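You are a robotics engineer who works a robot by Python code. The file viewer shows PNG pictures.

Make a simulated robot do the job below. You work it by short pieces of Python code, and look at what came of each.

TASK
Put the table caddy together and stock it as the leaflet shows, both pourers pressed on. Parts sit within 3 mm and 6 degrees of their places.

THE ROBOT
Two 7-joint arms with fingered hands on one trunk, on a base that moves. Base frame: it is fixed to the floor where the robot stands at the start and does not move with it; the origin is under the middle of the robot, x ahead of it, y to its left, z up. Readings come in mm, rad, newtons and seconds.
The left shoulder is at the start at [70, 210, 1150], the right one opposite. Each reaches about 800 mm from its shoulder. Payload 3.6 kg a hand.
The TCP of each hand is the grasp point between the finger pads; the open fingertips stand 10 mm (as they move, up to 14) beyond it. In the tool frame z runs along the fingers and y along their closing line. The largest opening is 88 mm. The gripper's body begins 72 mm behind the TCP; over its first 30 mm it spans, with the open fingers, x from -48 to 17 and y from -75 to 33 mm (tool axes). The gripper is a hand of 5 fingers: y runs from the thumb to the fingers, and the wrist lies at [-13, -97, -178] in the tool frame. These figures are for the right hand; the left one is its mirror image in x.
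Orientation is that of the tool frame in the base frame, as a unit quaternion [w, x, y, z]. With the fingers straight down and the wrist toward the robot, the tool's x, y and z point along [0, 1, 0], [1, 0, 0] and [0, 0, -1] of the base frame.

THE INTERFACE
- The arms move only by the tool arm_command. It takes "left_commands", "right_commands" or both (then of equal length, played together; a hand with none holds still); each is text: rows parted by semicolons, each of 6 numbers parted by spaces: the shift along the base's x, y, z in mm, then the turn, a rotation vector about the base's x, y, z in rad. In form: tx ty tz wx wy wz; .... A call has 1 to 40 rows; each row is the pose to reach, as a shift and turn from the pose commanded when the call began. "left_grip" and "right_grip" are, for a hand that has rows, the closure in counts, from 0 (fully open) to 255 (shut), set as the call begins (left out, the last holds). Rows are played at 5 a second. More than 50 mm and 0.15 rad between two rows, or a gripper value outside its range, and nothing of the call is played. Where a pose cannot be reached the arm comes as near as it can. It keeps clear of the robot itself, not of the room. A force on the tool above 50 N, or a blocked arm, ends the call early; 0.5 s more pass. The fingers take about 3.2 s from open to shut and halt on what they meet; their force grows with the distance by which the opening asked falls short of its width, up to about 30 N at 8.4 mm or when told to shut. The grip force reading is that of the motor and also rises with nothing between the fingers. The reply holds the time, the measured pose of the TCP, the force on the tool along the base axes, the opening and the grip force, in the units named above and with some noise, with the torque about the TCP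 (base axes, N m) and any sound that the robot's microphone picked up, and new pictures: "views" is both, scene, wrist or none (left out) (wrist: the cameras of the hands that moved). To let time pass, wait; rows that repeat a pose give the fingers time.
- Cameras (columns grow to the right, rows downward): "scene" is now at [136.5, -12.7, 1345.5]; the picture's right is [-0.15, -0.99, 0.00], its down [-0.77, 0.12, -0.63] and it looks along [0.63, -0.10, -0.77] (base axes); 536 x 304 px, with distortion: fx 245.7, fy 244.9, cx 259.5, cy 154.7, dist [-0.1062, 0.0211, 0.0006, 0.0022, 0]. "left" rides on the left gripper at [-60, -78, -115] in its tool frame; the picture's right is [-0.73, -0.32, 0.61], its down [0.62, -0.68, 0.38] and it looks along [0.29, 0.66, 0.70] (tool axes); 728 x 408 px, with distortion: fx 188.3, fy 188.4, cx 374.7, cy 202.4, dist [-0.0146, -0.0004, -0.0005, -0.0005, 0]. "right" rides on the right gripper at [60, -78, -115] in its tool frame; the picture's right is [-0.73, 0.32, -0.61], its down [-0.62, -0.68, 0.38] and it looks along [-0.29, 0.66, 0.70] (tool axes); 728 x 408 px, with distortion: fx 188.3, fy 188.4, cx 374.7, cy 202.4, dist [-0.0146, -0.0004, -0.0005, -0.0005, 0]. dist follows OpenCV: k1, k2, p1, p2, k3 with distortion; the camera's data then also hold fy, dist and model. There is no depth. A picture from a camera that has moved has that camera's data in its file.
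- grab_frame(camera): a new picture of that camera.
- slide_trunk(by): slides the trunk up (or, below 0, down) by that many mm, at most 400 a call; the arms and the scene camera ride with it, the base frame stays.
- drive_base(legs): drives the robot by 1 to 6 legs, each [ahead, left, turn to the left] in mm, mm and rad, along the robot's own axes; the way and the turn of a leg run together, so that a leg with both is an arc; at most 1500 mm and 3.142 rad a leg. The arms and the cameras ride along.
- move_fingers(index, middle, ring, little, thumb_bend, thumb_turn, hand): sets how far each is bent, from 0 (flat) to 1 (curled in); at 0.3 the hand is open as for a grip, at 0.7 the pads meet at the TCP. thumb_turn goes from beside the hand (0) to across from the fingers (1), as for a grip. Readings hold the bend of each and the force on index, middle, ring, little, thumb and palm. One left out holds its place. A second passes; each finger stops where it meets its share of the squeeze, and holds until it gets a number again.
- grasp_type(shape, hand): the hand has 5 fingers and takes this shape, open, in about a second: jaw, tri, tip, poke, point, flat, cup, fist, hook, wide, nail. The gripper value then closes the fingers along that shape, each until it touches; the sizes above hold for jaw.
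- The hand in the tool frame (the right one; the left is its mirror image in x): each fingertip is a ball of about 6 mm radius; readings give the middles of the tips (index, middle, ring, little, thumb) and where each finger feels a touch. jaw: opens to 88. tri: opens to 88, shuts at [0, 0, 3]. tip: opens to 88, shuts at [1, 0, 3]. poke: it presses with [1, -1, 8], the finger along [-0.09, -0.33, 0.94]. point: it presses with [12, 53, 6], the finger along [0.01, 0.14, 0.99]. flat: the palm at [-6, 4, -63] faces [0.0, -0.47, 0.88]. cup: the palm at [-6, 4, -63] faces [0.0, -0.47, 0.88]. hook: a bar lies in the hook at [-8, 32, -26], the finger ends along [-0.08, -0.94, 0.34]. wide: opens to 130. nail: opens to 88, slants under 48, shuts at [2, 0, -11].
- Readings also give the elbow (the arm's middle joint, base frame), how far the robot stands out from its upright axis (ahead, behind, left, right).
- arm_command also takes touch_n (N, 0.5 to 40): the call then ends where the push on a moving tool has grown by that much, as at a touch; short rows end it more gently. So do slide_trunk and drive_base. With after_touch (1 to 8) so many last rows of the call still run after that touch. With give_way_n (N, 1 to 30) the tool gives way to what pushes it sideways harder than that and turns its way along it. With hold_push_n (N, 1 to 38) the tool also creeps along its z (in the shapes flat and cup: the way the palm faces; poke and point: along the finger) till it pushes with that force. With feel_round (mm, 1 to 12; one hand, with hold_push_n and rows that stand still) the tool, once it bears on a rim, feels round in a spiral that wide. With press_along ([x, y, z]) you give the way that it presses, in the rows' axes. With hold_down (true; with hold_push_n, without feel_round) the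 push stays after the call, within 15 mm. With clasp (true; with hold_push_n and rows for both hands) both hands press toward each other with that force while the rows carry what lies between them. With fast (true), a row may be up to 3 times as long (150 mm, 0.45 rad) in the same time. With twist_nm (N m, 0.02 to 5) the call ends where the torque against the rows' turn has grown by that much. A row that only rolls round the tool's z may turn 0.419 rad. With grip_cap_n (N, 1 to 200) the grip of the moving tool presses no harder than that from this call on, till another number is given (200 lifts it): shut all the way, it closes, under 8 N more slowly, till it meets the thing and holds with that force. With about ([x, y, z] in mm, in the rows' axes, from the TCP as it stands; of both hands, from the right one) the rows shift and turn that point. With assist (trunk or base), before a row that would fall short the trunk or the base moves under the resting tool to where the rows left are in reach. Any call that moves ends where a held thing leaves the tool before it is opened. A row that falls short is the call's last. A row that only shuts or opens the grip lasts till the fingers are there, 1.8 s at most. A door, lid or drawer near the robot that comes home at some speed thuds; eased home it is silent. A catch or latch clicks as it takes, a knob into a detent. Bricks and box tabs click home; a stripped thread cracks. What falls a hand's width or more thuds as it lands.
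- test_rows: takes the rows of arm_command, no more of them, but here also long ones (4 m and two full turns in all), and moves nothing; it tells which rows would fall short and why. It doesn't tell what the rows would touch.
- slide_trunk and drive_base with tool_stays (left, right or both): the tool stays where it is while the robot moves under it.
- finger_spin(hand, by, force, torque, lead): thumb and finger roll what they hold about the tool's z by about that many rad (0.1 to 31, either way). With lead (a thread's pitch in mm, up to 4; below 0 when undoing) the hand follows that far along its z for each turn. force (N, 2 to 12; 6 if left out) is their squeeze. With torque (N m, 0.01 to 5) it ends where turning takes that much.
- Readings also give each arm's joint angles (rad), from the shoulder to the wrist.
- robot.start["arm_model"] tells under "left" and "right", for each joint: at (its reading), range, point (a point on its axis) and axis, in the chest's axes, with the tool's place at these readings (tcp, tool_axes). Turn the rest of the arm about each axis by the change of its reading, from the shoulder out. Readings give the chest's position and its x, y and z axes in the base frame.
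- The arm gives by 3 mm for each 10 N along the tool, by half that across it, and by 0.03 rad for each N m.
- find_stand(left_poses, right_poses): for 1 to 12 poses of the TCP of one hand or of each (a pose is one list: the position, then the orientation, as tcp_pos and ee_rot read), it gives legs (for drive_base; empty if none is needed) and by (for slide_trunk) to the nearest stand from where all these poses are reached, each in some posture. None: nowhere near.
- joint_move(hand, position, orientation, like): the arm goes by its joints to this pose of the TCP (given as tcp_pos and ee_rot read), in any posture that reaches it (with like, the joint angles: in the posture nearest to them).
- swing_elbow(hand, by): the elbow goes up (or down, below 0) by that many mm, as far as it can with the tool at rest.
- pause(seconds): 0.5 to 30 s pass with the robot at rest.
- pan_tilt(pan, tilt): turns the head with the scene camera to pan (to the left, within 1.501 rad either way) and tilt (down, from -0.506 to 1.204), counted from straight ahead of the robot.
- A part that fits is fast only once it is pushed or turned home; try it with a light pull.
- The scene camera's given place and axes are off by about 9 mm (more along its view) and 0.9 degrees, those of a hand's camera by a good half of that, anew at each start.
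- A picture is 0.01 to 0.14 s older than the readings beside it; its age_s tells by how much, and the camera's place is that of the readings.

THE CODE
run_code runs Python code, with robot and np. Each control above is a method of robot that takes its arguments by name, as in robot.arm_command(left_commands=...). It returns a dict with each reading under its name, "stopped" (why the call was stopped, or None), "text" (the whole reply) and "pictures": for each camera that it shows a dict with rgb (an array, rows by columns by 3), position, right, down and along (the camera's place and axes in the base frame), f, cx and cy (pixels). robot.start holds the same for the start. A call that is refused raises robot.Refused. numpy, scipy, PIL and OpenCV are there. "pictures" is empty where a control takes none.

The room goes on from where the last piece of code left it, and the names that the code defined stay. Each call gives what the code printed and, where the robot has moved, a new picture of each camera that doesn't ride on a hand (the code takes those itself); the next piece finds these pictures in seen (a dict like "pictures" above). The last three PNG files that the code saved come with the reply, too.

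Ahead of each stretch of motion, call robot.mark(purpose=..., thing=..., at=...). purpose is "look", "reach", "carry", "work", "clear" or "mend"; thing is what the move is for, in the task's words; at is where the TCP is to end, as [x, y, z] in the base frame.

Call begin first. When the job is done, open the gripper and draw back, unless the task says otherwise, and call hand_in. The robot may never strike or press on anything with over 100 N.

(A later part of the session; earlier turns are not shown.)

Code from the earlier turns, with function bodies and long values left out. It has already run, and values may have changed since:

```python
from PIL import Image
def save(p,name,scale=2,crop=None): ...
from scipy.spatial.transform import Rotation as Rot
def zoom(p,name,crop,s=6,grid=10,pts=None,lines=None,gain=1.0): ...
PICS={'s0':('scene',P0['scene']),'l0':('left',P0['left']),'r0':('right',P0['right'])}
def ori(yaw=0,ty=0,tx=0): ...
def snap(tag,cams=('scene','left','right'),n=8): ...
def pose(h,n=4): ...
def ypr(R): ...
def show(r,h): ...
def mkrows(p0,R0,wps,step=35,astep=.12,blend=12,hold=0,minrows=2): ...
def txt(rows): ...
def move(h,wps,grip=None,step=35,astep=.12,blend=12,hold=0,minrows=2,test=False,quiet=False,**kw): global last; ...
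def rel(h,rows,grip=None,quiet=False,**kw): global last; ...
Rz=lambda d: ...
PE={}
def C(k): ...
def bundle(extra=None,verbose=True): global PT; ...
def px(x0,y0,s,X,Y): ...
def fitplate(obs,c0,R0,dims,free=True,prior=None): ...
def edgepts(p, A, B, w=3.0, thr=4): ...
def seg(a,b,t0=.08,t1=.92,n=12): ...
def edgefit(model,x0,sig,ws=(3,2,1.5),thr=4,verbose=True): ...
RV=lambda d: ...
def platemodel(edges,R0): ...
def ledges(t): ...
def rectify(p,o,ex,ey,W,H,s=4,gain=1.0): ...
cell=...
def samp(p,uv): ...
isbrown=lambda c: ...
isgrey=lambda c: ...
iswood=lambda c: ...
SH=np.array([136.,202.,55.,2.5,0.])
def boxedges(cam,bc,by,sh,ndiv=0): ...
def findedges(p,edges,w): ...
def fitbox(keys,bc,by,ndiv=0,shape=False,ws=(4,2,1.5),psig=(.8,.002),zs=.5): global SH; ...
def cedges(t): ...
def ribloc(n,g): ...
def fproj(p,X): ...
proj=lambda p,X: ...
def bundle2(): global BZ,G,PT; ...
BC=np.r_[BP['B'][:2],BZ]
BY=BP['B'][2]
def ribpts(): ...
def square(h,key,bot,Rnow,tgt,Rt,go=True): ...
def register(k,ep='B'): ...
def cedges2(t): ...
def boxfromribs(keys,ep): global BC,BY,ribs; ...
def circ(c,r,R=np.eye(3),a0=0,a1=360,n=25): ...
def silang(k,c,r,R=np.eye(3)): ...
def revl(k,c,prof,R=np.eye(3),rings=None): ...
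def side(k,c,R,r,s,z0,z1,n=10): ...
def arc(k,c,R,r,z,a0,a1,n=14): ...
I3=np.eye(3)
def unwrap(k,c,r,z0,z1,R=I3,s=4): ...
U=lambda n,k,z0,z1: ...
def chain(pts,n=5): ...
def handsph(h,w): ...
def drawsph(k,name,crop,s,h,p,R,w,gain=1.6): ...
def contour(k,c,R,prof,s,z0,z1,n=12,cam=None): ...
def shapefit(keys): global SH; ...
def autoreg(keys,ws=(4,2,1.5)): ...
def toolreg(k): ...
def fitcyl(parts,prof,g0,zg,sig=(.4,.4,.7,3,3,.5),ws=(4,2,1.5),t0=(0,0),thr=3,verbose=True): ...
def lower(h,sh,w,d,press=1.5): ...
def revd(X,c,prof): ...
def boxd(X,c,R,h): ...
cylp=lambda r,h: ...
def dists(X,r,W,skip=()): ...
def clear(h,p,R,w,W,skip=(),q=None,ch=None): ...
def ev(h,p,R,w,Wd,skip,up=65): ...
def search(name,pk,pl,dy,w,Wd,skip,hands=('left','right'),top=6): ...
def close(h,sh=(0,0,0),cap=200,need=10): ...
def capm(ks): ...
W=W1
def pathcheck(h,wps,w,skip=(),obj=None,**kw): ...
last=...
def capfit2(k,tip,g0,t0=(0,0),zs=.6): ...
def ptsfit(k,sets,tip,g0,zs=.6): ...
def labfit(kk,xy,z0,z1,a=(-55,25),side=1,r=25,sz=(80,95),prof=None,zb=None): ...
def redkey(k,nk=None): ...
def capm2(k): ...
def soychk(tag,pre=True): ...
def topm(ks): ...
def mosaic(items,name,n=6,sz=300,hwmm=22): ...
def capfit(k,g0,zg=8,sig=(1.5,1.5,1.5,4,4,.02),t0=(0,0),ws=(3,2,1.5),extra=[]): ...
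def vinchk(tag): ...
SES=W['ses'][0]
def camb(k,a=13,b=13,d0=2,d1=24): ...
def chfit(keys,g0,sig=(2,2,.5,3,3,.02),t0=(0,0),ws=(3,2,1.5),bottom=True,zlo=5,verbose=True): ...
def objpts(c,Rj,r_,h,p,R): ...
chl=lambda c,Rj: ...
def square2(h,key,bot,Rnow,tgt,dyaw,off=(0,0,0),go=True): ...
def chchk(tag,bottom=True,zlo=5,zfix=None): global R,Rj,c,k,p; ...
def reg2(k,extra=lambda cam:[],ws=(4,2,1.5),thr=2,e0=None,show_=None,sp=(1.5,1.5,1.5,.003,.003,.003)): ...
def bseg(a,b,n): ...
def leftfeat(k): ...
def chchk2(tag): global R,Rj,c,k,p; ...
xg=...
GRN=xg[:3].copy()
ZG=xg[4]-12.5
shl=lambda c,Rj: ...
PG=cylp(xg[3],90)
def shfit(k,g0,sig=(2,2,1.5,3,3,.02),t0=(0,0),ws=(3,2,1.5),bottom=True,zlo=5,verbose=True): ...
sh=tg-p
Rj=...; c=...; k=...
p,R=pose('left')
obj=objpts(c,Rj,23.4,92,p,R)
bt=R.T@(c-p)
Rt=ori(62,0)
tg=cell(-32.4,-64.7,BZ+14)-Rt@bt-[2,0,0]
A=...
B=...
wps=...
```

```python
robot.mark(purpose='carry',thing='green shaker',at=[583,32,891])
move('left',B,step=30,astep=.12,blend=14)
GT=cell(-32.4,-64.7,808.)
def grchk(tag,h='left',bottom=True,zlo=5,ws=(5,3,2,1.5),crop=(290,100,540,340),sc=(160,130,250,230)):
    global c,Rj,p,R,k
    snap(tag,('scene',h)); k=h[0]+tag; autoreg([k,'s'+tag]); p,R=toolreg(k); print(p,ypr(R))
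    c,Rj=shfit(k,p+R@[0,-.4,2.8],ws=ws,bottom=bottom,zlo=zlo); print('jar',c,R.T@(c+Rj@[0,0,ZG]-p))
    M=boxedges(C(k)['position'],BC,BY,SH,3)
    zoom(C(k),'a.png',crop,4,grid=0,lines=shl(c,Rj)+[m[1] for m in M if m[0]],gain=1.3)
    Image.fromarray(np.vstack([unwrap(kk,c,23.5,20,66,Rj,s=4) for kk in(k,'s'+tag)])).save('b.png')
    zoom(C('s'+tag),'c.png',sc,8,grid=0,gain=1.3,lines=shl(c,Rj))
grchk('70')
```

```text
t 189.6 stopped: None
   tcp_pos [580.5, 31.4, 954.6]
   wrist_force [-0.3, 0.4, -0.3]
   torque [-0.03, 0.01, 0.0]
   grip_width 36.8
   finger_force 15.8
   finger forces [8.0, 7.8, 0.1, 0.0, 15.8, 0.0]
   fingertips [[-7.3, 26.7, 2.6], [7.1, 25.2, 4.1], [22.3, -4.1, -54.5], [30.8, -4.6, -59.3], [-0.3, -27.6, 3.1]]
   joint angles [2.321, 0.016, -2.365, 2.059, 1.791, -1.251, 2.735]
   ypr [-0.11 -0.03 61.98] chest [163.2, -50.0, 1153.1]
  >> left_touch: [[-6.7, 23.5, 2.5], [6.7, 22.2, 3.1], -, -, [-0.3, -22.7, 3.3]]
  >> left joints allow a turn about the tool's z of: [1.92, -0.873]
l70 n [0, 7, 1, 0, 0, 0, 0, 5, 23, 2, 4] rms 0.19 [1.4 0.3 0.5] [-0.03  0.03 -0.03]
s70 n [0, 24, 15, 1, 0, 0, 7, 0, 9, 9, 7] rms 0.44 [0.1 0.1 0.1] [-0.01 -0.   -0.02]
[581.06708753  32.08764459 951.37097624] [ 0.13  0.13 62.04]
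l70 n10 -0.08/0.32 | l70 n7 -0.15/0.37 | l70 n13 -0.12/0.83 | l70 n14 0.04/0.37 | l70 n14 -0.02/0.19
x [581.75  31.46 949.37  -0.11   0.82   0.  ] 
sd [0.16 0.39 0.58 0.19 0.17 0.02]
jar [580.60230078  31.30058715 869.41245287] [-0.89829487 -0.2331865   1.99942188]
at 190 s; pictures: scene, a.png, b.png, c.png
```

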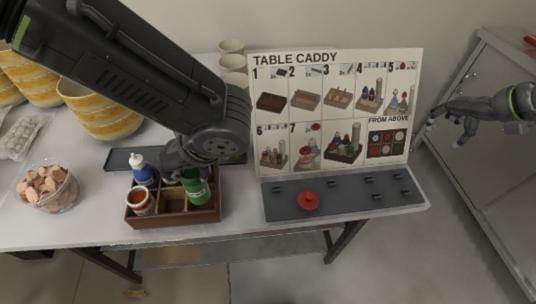

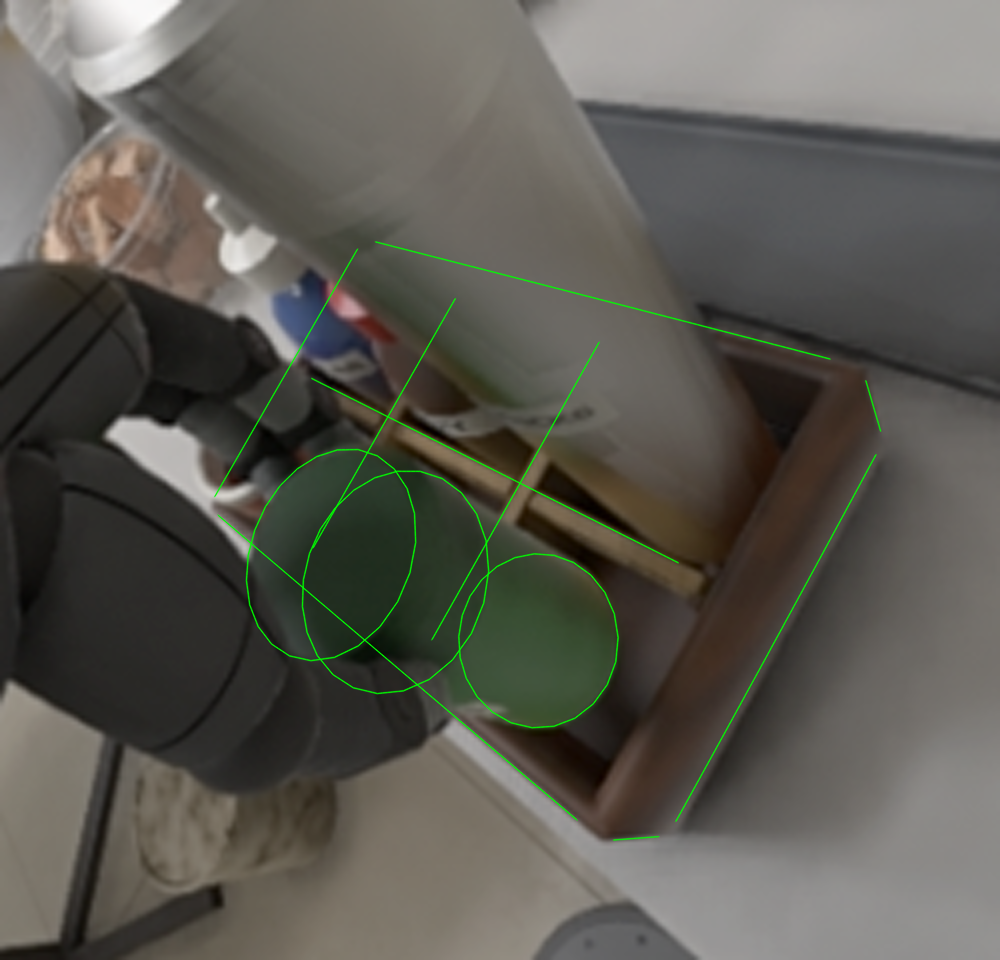

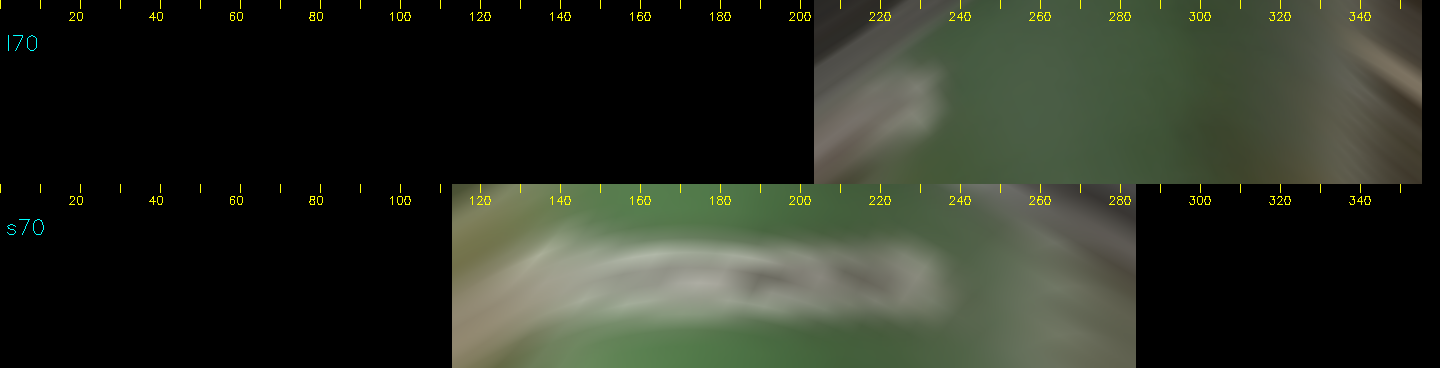

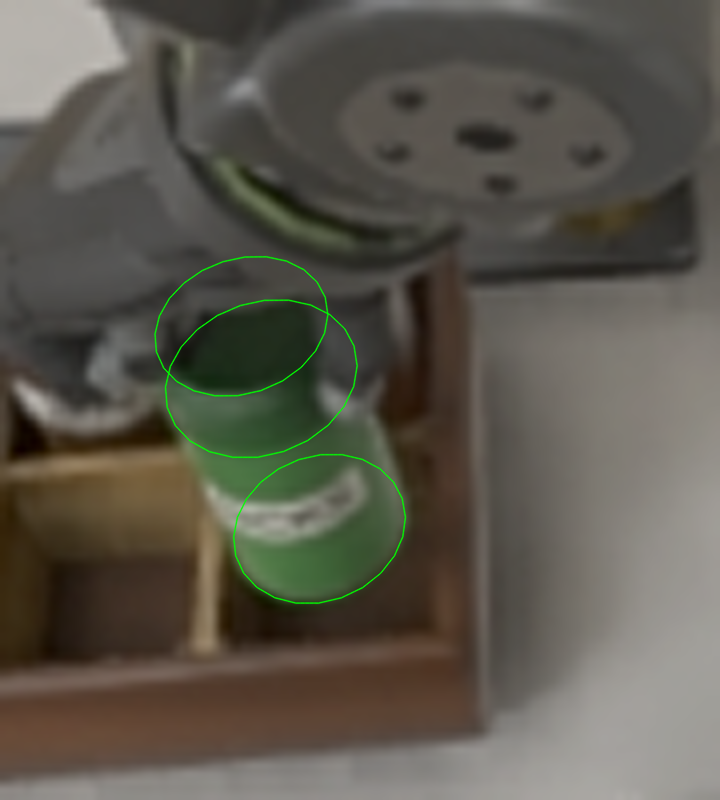

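```python
def scfit(sk,c,Rj,bottom=True,zlo=5):
    tl=np.degrees(Rot.from_matrix(Rj).as_rotvec())[:2]
    return fitcyl([(sk,'side',zlo,68),(sk,'arc',xg[3],xg[6],-70,10)]+([(sk,'arc',xg[3],0,-80,80)] if bottom else []),PG,c,0,sig=(4,4,.05,.02,.02,.02),t0=tl,ws=(1.5,1.5,1.5),verbose=False)[0]
cs_=scfit('s70',c,Rj); print(cs_)
sh,w=square2('left',k,c,Rj,GT+[0,0,3.5],-1,off=(0,.5*(cs_[1]-c[1]),0))
d=-sh[2]
rel('left',[[sh[0]*t,sh[1]*t,-z,*(w*t)] for t,z in((.6,3),(1,11),(1,.4*d),(1,.62*d),(1,.81*d),(1,.94*d),(1,d))],quiet=True); print(last['stopped'],last['left_wrist_force'],last['left_finger forces'])
grchk('71',bottom=False,zlo=22)
print(scfit('s71',c,Rj,False,25))
```

```text
[581.43996651  31.1264736  869.4135983 ]
shift [  1.24   0.66 -57.91] [ 0.11 -0.82 -1.  ]
None [0.7, -0.1, -0.8] [8.8, 7.7, 0.0, 0.0, 16.3, 0.0]
l71 n [0, 3, 0, 0, 0, 0, 0, 5, 12, 2, 4] rms 0.2 [0.6 1.3 2. ] [-0.04  0.03 -0.  ]
s71 n [0, 24, 15, 1, 0, 0, 7, 0, 2, 10, 5] rms 0.38 [ 0.2 -0.  -0. ] [ 0.    0.   -0.02]
[582.46451673  33.14483075 892.71010113] [-0.56 -0.62 61.47]
l71 n10 -0.06/0.22 | l71 n8 0.23/0.73 | l71 n11 0.04/0.42 | l71 n14 0.09/0.53
x [583.14  31.67 891.14  -0.55  -0.98   0.  ] 
sd [0.15 0.36 0.5  0.48 0.24 0.02]
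jar [584.51267118  30.90195711 811.19027045] [-1.28242755 -0.99001525  1.57140259]
[586.07859685  32.30462698 811.19109876]
at 191 s; pictures: scene, a.png, b.png, c.png
```

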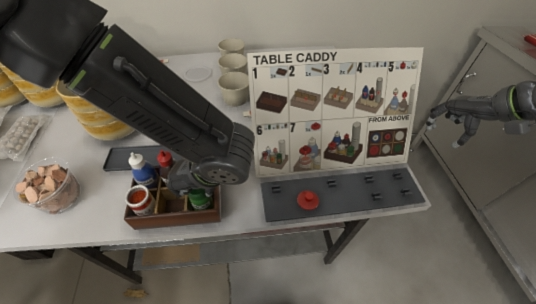

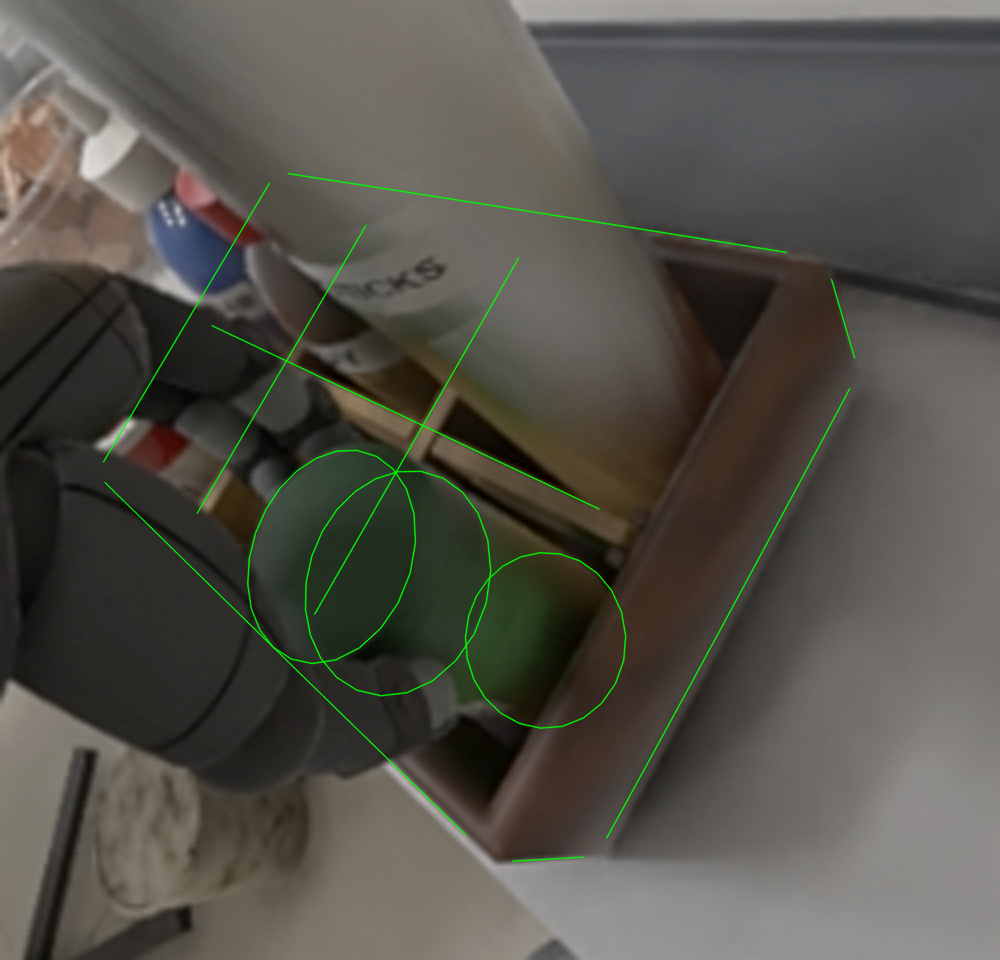

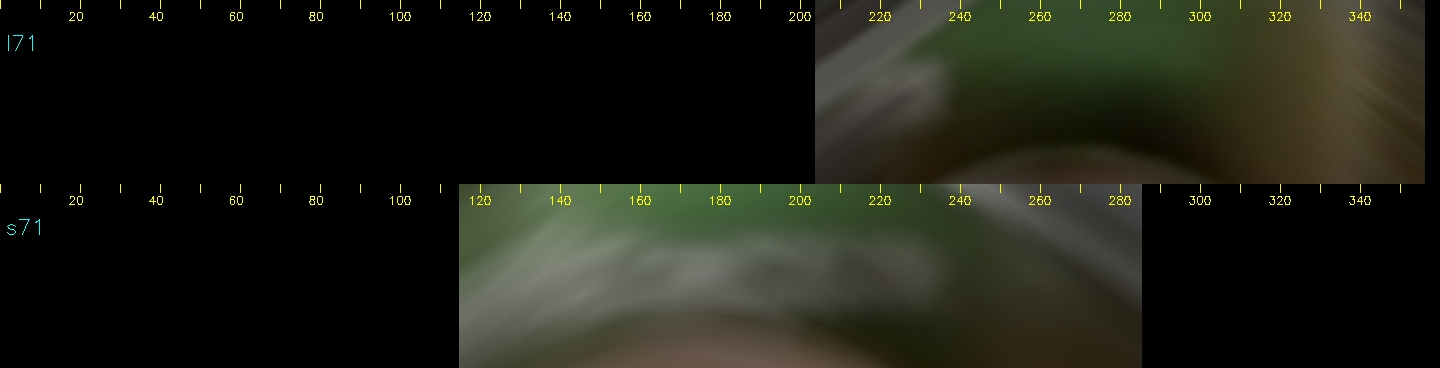

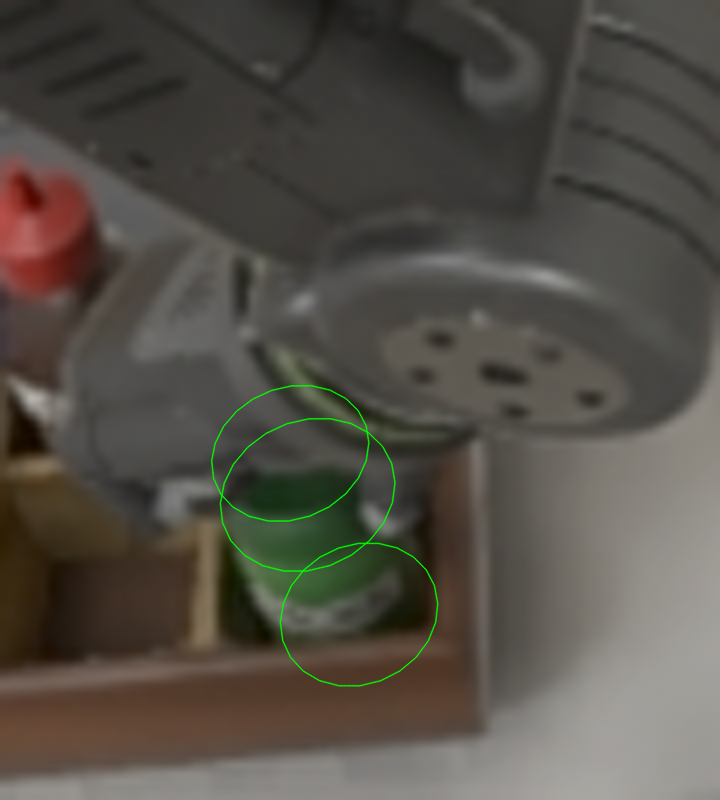

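```python
p0,R0=toolreg('l70'); c0,Rj0=shfit('l70',p0+R0@[0,-.4,2.8],verbose=False); bt=R0.T@(c0-p0); print(p+R@bt,GT)
dxy=np.clip((GT-(p+R@bt))[:2],-1,1)
r=rel('left',[[*dxy,-2.3],[*dxy,-4.2]],quiet=True); print(r['left_wrist_force'])
if r['left_wrist_force'][2]<.6:
    r=rel('left',[[0,0,-1.2]],quiet=True); print(r['left_wrist_force'])
if r['left_wrist_force'][2]>=.3:
    robot.mark(purpose='clear',thing='green shaker',at=[570,30,950])
    r=rel('left',[[0,0,0]],grip=90,quiet=True); print(r['left_grip_width'],r['left_finger forces'],r['left_fingertips'])
grchk('72',bottom=False,zlo=22)
```

```text
[583.39763254  32.99003588 810.17785518] [583.00118629  32.02506233 808.        ]
[-0.5, 0.7, 2.3]
57.5 [0.0, 0.0, 0.1, 0.1, 0.1, 0.1] [[-7.6, 34.0, 2.8], [8.1, 35.3, 3.0], [21.1, -5.9, -47.4], [30.9, -7.6, -53.9], [0.2, -35.9, 2.9]]
l72 n [0, 1, 0, 0, 0, 0, 0, 6, 10, 4, 4] rms 0.19 [2.  1.1 1.2] [-0.04  0.07 -0.01]
s72 n [0, 24, 14, 1, 0, 0, 7, 0, 4, 8, 5] rms 0.4 [ 0.1 -0.   0. ] [ 0.01 -0.   -0.02]
[582.4061241   31.72247476 888.03481215] [-0.62 -0.78 61.35]
l72 n10 0.07/0.23 | l72 n10 -0.11/0.64 | l72 n11 0.01/0.44 | l72 n14 -0.11/0.51
x [583.36  31.24 886.2    0.36  -0.2   -0.  ] 
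sd [0.16 0.34 0.46 0.43 0.27 0.02]
jar [583.6355267   31.74293575 806.24004503] [-1.04709717  0.00773719  1.84267163]
at 194 s; pictures: scene, a.png, b.png, c.png
```

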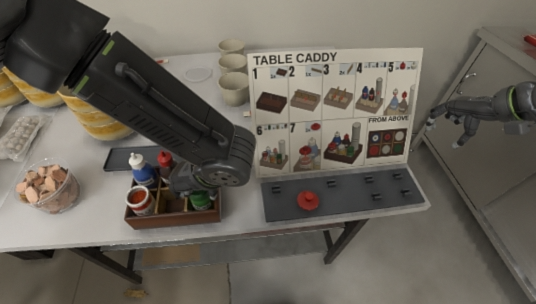

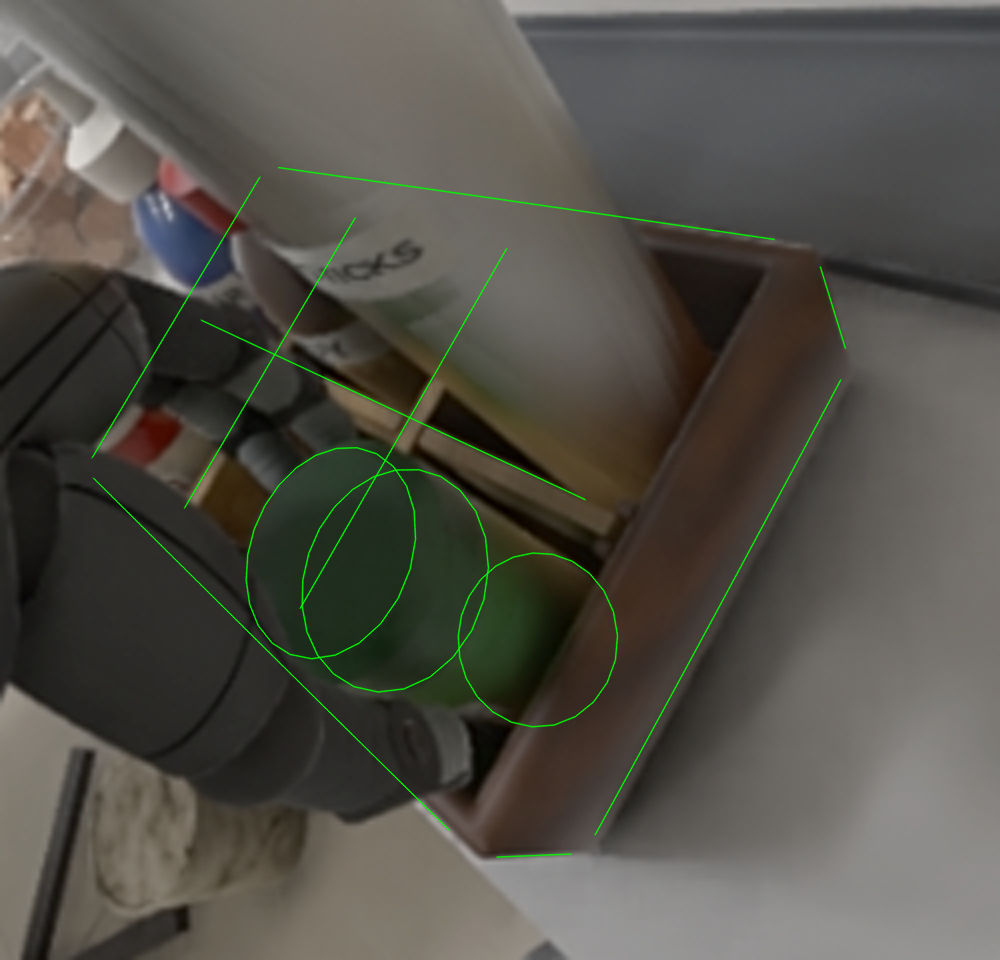

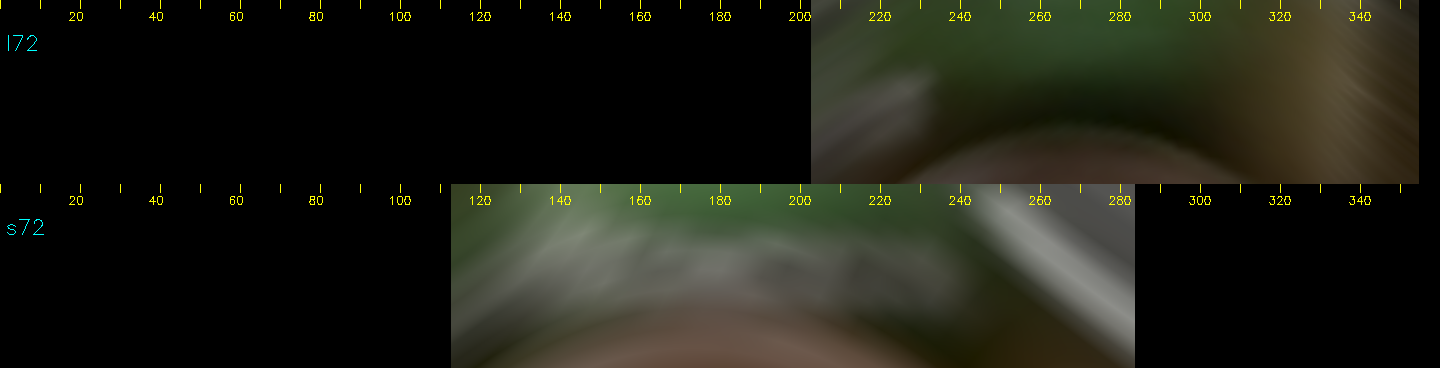

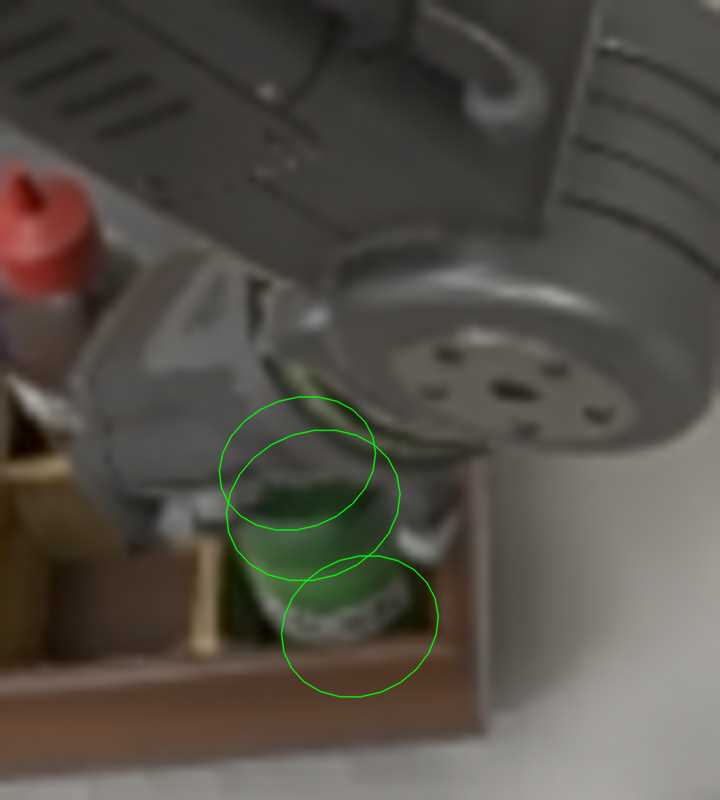

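```python
def greenkey(k):
    nk=k+'G'; q=dict(PICS[k][1]); a=q['rgb'].astype(float); s=a[...,1]-a[...,0]
    q['rgb']=np.repeat(np.clip(s*3+80,0,250)[...,None],3,-1).astype(np.uint8); PICS[nk]=(PICS[k][0],q)
    if k in PE: PE[nk]=PE[k]
    return nk
tl0=RV([-.11,.82,0])
xl=edgefit(lambda x:[arc('s70',c0,tl0,23.6,x[0],-55,30),arc('s70',c0,tl0,23.6,x[1],-55,30)],[35,50],[3,3],ws=(1.5,1.5),verbose=False); print(xl)
for sk,cc,RR in(('s70',c0,tl0),('s71',np.array([583.4,32.5,811]),I3),('s72',np.array([583.4,31,807.5]),I3)):
    print(sk,edgefit(lambda x:[arc(sk,x,RR,23.6,xl[0],-45,30),arc(sk,x,RR,23.6,xl[1],-55,30),contour(sk,x,RR,np.array(PG),-1,36,65,8,C(sk)['position']),contour(sk,x,RR,np.array(PG),1,30,48,6,C(sk)['position'])],cc,[3,3,.02],ws=(1.5,1.5),thr=2))
def rightfeat(k):
    def f(cam):
        B_=boxedges(cam,BC,BY,SH,3); return [(B_[1][1][:3],B_[1][2][:3]),bseg((-55,-94.85,BZ+.1),(55,-94.85,BZ+.1),20),(B_[5][1],B_[5][2]),(B_[7][1],B_[7][2]),(B_[8][1][:14],B_[8][2][:14]),(B_[0][1][:4],B_[0][2][:4]),bseg((5,-29.8,BZ),(12,-29.8,BZ),3),bseg((5,-34.8,BZ),(12,-34.8,BZ),3),bseg((-2.5,-88,BZ),(-2.5,-40,BZ),8)]
    return f
for kk in('l70','l71','l72'):
    reg2(kk,rightfeat(kk),sp=(1.5,1.5,1.5,.0007,.0007,.0007),ws=(2,1.5,1.5)); p,R=toolreg(kk); print(p,p+R@bt, shfit(kk,p+R@[0,-.4,2.8],bottom=False,zlo=22,sig=(2,2,2,.02,.02,.02),verbose=False)[0])
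zoom(C('s72'),'c.png',(175,180,230,225),18,grid=0,gain=1.8,lines=revl('s72',GT,[(23.4,xl[0]),(23.4,xl[1]),(23.4,85)]))
zoom(C('s72'),'b.png',(175,180,230,225),18,grid=0,gain=1.8)
```

```text
[33.67270216 51.6122837 ]
s70 n14 0.05/0.15 | s70 n14 0.02/0.09 | s70 n8 0.26/0.72 | s70 n6 -0.18/0.19
x [580.68  31.07 868.84] 
sd [0.2  0.24 0.02]
s70 [580.68123221  31.06679591 868.83706197]
s71 n14 -0.00/0.23 | s71 n13 -0.01/0.24 | s71 n8 -0.04/0.57 | s71 n4 0.47/0.75
x [584.47  32.43 811.  ] 
sd [0.23 0.27 0.02]
s71 [584.47318089  32.42873216 810.99998637]
s72 n13 0.07/0.65 | s72 n13 -0.02/0.47 | s72 n8 -0.02/0.11 | s72 n4 0.34/0.37
x [583.89  31.16 807.5 ] 
sd [0.25 0.26 0.02]
s72 [583.88865361  31.1555753  807.49997975]
l70 n3 0.21/0.04 | n20 -0.05/0.28 | n7 0.03/0.14 | n7 0.09/0.12 | n13 -0.16/0.13 | n3 0.69/0.93 | n3 0.43/0.08 | n3 0.10/0.05 | n6 0.45/0.50 [1.3 0.1 0.3] [-0.    0.01  0.  ]
[581.18341134  32.16513803 951.69025865] [580.71052252  31.58171297 869.15600953] [581.4784254   30.87562739 870.52936784]
l71 n3 0.09/0.03 | n20 -0.09/0.18 | n7 -0.04/0.40 | n7 -0.03/0.15 | n14 -0.20/0.34 | n4 1.10/0.15 | n3 0.63/0.09 | n3 0.27/0.04 | n8 0.01/0.36 [0.3 1.1 1.6] [-0.    0.01  0.  ]
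[582.51943125  33.15255523 893.28219252] [583.47047589  33.05649982 810.75006196] [583.59133212  32.06048925 811.4623278 ]
l72 n3 0.10/0.44 | n20 0.00/0.20 | n7 0.02/0.37 | n7 -0.03/0.11 | n14 -0.17/0.24 | n4 0.79/0.13 | n3 0.91/0.09 | n3 0.42/0.04 | n8 -0.03/0.44 [1.5 0.8 0.5] [-0.    0.01 -0.  ]
[582.40423871  31.72093898 889.03298459] [583.52284168  31.82519525 806.50296493] [583.4696797   31.34302197 807.11334867]
at 194 s; pictures: c.png, b.png
```

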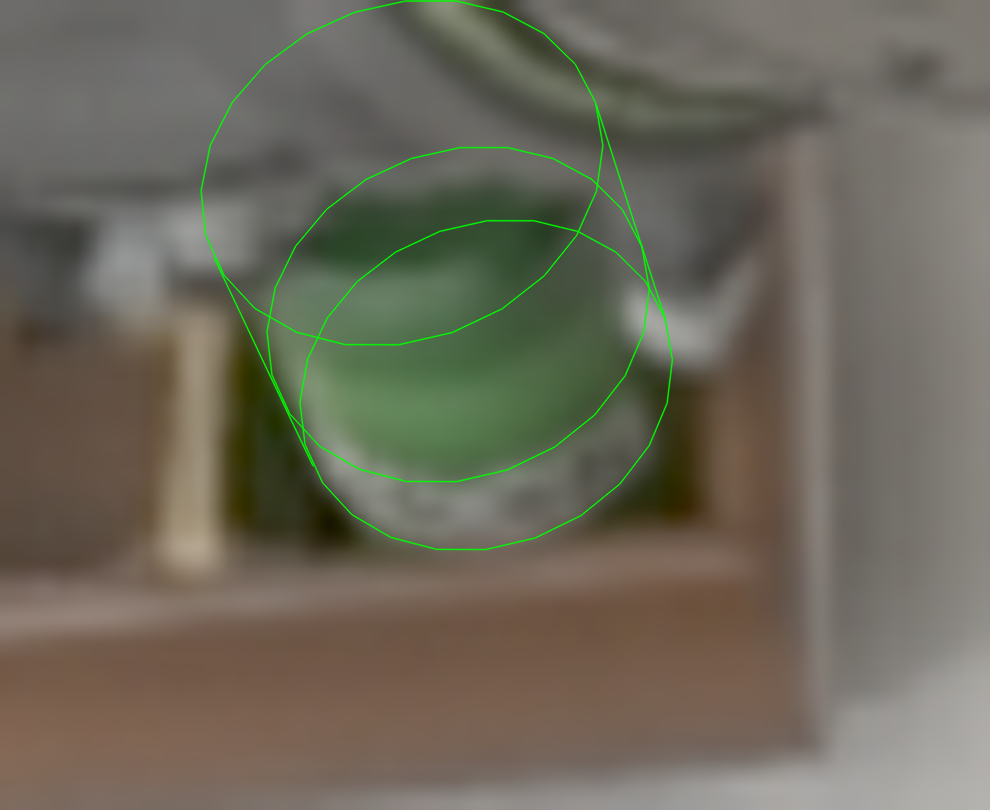

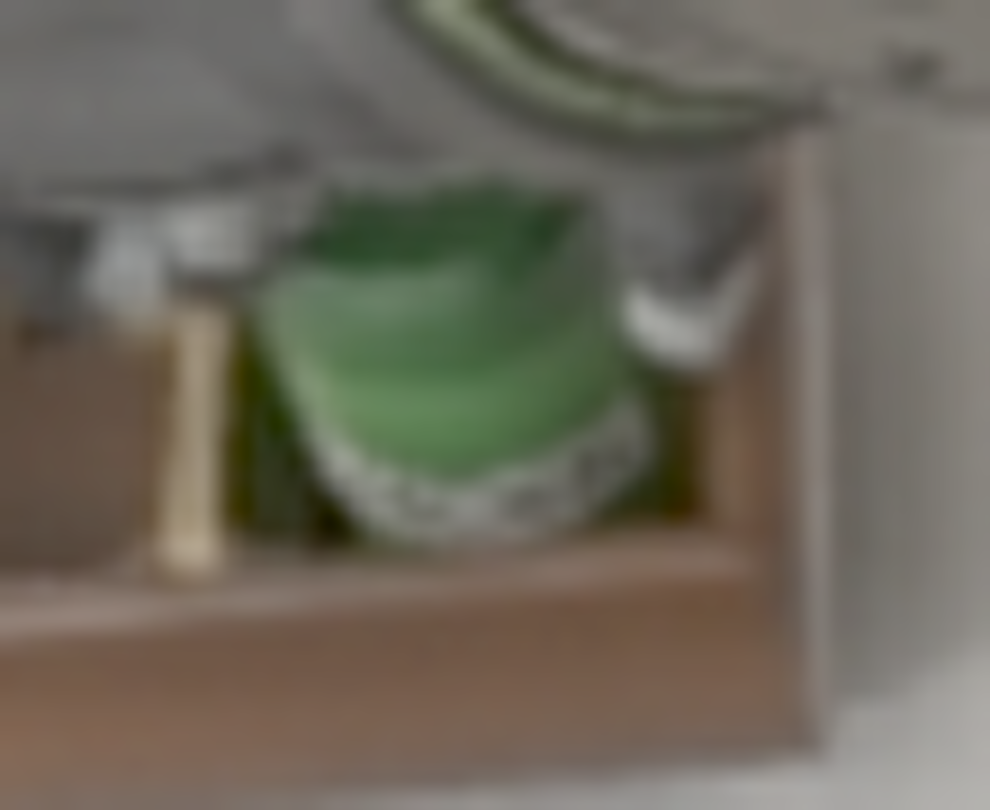

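```python
W['green']=(np.array([583.6,31.2,807.5]),[(23.4,0),(23.4,87),(20.3,92.5)])
ST=cell(-32.4,0,807.5)
# sesame from close views
ksx=['l59','l67','l37']
xs_=edgefit(lambda x:[arc(kk,x[:3],I3,x[3],0,-70,70) for kk in('l59','l67')]+[contour(kk,x[:3],I3,np.array(cylp(x[3],92)),s,5,68,10,C(kk)['position']) for s in(1,-1) for kk in('l59','l67','s67')]+[arc('s67',x[:3],I3,x[3],0,-70,70)],[*SES,23.3],[3,3,.5,.3],ws=(3,2,1.5))
SES=xs_[:3].copy(); W['ses']=(SES,W['green'][1])
Image.fromarray(np.vstack([unwrap(kk,SES,23.5,20,66,s=4) for kk in('l59','l67','s67')])).save('b.png')
res=[]
for y_ in range(10,75,5):
    for ty in(-20,-15,-8,0,8):
        for tx in(0,10):
            a=ev('right',SES+[0,0,83],ori(y_,ty,tx),56,W,('ses',),up=60); b=ev('right',ST+[0,0,83],ori(y_+2,ty,tx),54,W,('ses',))
            if a[1] is not None and b[1] is not None and min(a[1],b[1])>.05: res.append((min(a[0][0],b[0][0]),y_,ty,tx,a,b))
res.sort(key=lambda r:-r[0])
for r_ in res[:14]: print(r_[:4],[ (float(x[0][0]),x[0][1],float(x[1])) for x in r_[4:]])
```

```text
l59 n14 -0.12/0.28 | l67 n14 0.12/0.38 | l59 n5 0.56/0.31 | l67 n9 -1.04/0.71 | s67 n10 -0.31/0.14 | l59 n10 0.57/0.60 | l67 n8 -0.20/0.59 | s67 n10 -0.24/0.38 | s67 n14 0.15/0.17
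x [743.54 -49.9  805.67  22.92] 
sd [0.15 0.23 0.34 0.09]
(np.float64(6.3), 40, -8, 0) [(10.8, 'leaf', 0.43), (6.3, 'soy', 0.34)]
(np.float64(6.2), 40, -20, 0) [(20.7, 'leaf', 0.4), (6.2, 'soy', 0.24)]
(np.float64(6.2), 40, -15, 0) [(20.1, 'leaf', 0.39), (6.2, 'soy', 0.29)]
(np.float64(4.9), 40, -8, 10) [(17.4, 'leaf', 0.41), (4.9, 'soy', 0.32)]
(np.float64(4.9), 45, -8, 0) [(9.6, 'leaf', 0.47), (4.9, 'chili', 0.37)]
(np.float64(4.7), 40, -15, 10) [(11.1, 'steel', 0.38), (4.7, 'soy', 0.24)]
(np.float64(4.4), 40, -20, 10) [(6.3, 'steel', 0.36), (4.4, 'soy', 0.18)]
(np.float64(4.2), 45, -15, 0) [(17.2, 'leaf', 0.42), (4.2, 'chili', 0.32)]
(np.float64(3.9), 35, -20, 0) [(17.6, 'steel', 0.37), (3.9, 'soy', 0.19)]
(np.float64(3.9), 35, -15, 0) [(20.7, 'leaf', 0.37), (3.9, 'soy', 0.26)]
(np.float64(3.8), 35, -8, 0) [(11.6, 'leaf', 0.45), (3.8, 'soy', 0.32)]
(np.float64(3.7), 45, -20, 0) [(18.4, 'leaf', 0.38), (3.7, 'chili', 0.27)]
(np.float64(3.5), 45, -8, 10) [(16.7, 'leaf', 0.42), (3.5, 'chili', 0.35)]
at 194 s; pictures: b.png
```

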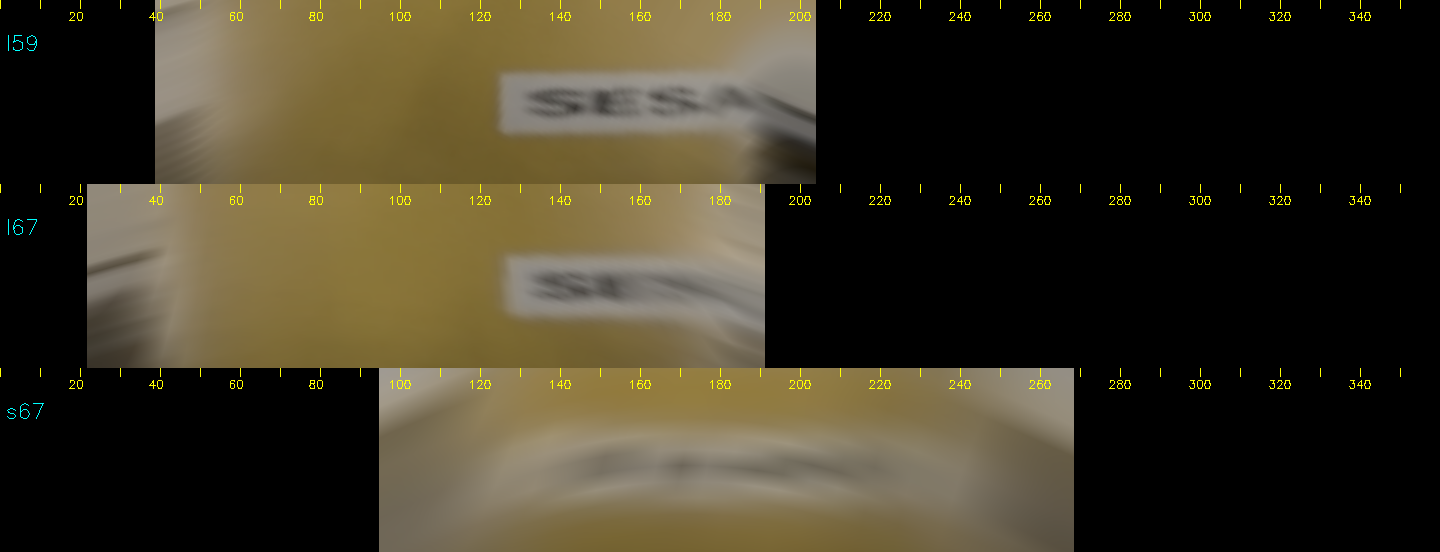

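```python
pl,Rl=pose('left'); pr,Rr=pose('right')
WL=[(pl+[-1,0,42],Rl),([570,55,965],ori(60)),([574,115,992],ori(52)),([590,210,1000],ori(30)),([615,350,1020],ori(-15))]
Rg=ori(44,-15)
WR=[([612,-300,975],ori(30,-5)),([655,-165,972],ori(42,-13)),([730,-62,950],Rg),([SES[0],SES[1],923],Rg)]
rl=pathcheck('left',WL,57,step=36,astep=.125,blend=12); print()
rr=pathcheck('right',WR,58,step=34,astep=.125,blend=22); print(len(rl),len(rr))
```

```text
582,32,903 green:4 m0.14 | 580,34,930 green:12 m0.15 | 572,51,958 steel:24 m0.15 | 571,79,975 steel:38 m0.13 | 573,110,989 soy:52 m0.10 | 578,140,994 blue:50 m0.07 | 583,169,996 blue:50 m0.07 | 588,199,999 blue:58 m0.06 | 592,223,1001 blue:73 m0.01 | 596,245,1005 blue:88 m0.01 | 600,266,1008 blue:104 m0.07 | 603,287,1011 tub:101 m0.16 | 607,309,1014 tub:100 m0.33 | 611,330,1017 tub:100 m0.42 | 613,344,1019 tub:103 m0.49 | 615,350,1020 tub:104 m0.52
every row is in reach

594,-487,969 leaf:92 m0.55 | 596,-460,970 leaf:91 m0.52 | 599,-427,971 leaf:89 m0.44 | 603,-393,972 leaf:87 m0.38 | 606,-360,973 leaf:85 m0.32 | 609,-327,974 leaf:82 m0.28 | 615,-294,974 leaf:78 m0.26 | 623,-262,974 leaf:71 m0.26 | 633,-230,973 leaf:62 m0.28 | 644,-199,972 leaf:54 m0.32 | 656,-168,970 leaf:43 m0.37 | 673,-140,966 leaf:27 m0.41 | 692,-113,961 leaf:9 m0.43 | 711,-87,954 leaf:10 m0.43 | 729,-64,943 leaf:6 m0.43 | 739,-53,929 leaf:13 m0.46 | 743,-49,923 leaf:17 m0.47
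every row is in reach
16 17
at 194 s; pictures: scene
```

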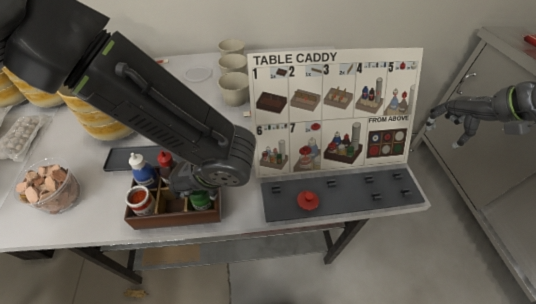

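```python
for WR in ([([612,-300,985],ori(30,-5)),([650,-165,995],ori(42,-13)),([715,-68,990],Rg),([738,-49,960],Rg),([SES[0],SES[1],923],Rg)],
 [([612,-300,985],ori(32,-5)),([650,-165,1000],ori(48,-13)),([720,-66,1000],ori(48,-15)),([740,-45,965],Rg),([SES[0],SES[1],923],Rg)]):
    rr=pathcheck('right',WR,58,step=34,astep=.125,blend=16); print()
WL=[(pl+[-1,0,42],Rl),([570,55,965],ori(60)),([578,115,992],ori(50)),([602,210,1000],ori(26)),([625,350,1020],ori(-15))]
rl=pathcheck('left',WL,57,step=33,astep=.115,blend=12); print(len(rl),len(rr))
```

```text
594,-487,970 leaf:93 m0.52 | 596,-460,972 leaf:92 m0.52 | 599,-427,975 leaf:90 m0.44 | 603,-394,977 leaf:89 m0.38 | 606,-360,980 leaf:88 m0.32 | 609,-327,982 leaf:87 m0.28 | 614,-294,985 leaf:84 m0.26 | 622,-262,987 leaf:79 m0.26 | 631,-230,990 leaf:73 m0.28 | 640,-198,992 leaf:67 m0.31 | 651,-167,994 leaf:59 m0.36 | 667,-138,993 leaf:45 m0.40 | 686,-110,992 leaf:29 m0.42 | 704,-83,990 leaf:28 m0.43 | 723,-61,978 leaf:25 m0.43 | 737,-50,952 leaf:23 m0.46 | 742,-49,931 leaf:19 m0.47 | 743,-49,923 leaf:18 m0.47
every row is in reach

594,-487,970 leaf:93 m0.50 | 596,-459,972 leaf:92 m0.51 | 600,-425,975 leaf:90 m0.44 | 603,-391,977 leaf:89 m0.38 | 606,-357,980 leaf:88 m0.33 | 609,-323,983 leaf:87 m0.29 | 615,-290,986 leaf:84 m0.27 | 624,-257,989 leaf:79 m0.27 | 633,-224,993 leaf:74 m0.30 | 642,-191,997 leaf:69 m0.33 | 654,-160,999 leaf:60 m0.39 | 673,-131,999 leaf:45 m0.43 | 693,-103,999 leaf:32 m0.44 | 712,-76,998 leaf:32 m0.45 | 729,-56,982 leaf:28 m0.45 | 740,-47,953 leaf:26 m0.47 | 742,-48,932 leaf:20 m0.48 | 743,-49,923 leaf:18 m0.46
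every row is in reach

582,32,902 green:4 m0.14 | 580,34,929 green:12 m0.15 | 573,50,956 steel:23 m0.15 | 572,76,974 steel:37 m0.13 | 577,107,987 soy:48 m0.10 | 583,134,993 blue:46 m0.08 | 589,161,995 blue:44 m0.09 | 596,188,998 blue:49 m0.09 | 602,213,1000 blue:62 m0.04 | 606,237,1003 blue:78 m0.04 | 610,259,1007 blue:96 m0.09 | 613,282,1010 tub:102 m0.17 | 617,305,1013 tub:100 m0.25 | 621,328,1016 tub:100 m0.31 | 623,343,1019 tub:102 m0.46 | 625,349,1020 tub:104 m0.55
every row is in reach
16 18
at 194 s; pictures: scene
```

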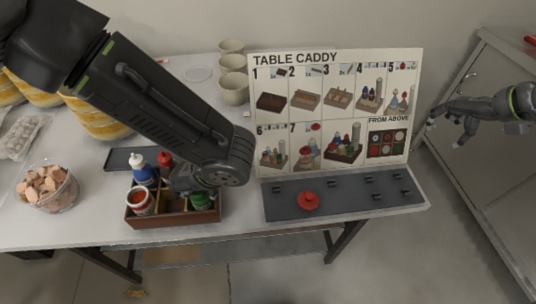

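```python
rl=mkrows(pl,Rl,WL,step=29,astep=.102,blend=12); n=max(len(rl),len(rr))
pad=lambda a:np.vstack([a]+[a[-1:]]*(n-len(a))); rl,rr=pad(rl),pad(rr)
t_=robot.test_rows(left_commands=txt(rl),right_commands=txt(rr))['text']; print(n,t_)
if t_.startswith('every row'):
    robot.mark(purpose='reach',thing='sesame shaker',at=[744,-50,887])
    last=robot.arm_command(left_commands=txt(rl),right_commands=txt(rr),right_grip=80); show(last,'right'); print(last['left_tcp_pos'],last['left_joint angles'])
    snap('73'); autoreg(['l73','s73','r73'])
    k='r73'; p,R=toolreg(k); print(p,ypr(R))
    zoom(C(k),'a.png',(270,190,420,300),8,grid=10,lines=shl(SES,I3),gain=1.2)
    save(PICS[k][1],'b.png',2); save(PICS['l73'][1],'c.png',2)
```

```text
18 every row is in reach
left fingertips at the last pose, as now bent (base frame): [[655.0, 331.0, 1017.0], [660.0, 346.0, 1017.0], [624.0, 370.0, 1067.0], [626.0, 379.0, 1074.0], [590.0, 357.0, 1018.0]]
right fingertips at the last pose, as now bent (base frame): [[761.0, -24.0, 919.0], [771.0, -34.0, 922.0], [746.0, -59.0, 975.0], [750.0, -66.0, 982.0], [722.0, -71.0, 922.0]]
t 198.5 stopped: None
   tcp_pos [744.7, -48.8, 925.5]
   wrist_force [0.2, -0.2, 0.5]
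   torque [-0.01, -0.05, 0.02]
   grip_width 59.2
   finger_force 0.1
   finger forces [0.1, 0.0, 0.1, 0.0, 0.0, 0.0]
   fingertips [[7.8, 36.5, 3.7], [-7.5, 36.4, 4.4], [-21.4, -5.0, -47.2], [-29.7, -6.8, -52.5], [-0.2, -35.8, 1.8]]
   joint angles [1.775, 0.349, -2.0, 1.628, 1.084, -0.787, 0.726]
   ypr [-14.9   -0.18  44.19] chest [162.2, -48.6, 1153.2]
  >> left joints allow a turn about the tool's z of: [1.222, -0.873]
  >> right joints allow a turn about the tool's z of: [1.745, -1.396]
[626.1, 347.6, 1021.7] [2.492, 1.583, -2.325, 1.972, 1.539, -1.094, 0.154]
l73 n [0, 23, 23, 5, 5, 0, 0, 5, 21, 5, 12] rms 0.56 [1.2 0.1 0.6] [-0.03  0.17 -0.03]
s73 n [2, 24, 15, 1, 0, 0, 7, 0, 12, 12, 14] rms 0.48 [0.2 0.2 0. ] [-0.02  0.01 -0.01]
r73 n [0, 0, 0, 0, 0, 0, 0, 0, 13, 0, 3] rms 0.15 [ 0.2 -0.3  0.1] [ 0.05 -0.   -0.01]
[744.50185454 -50.33234638 925.41659157] [-15.    -0.09  44.11]
at 198 s; pictures: scene, a.png, b.png, c.png
```

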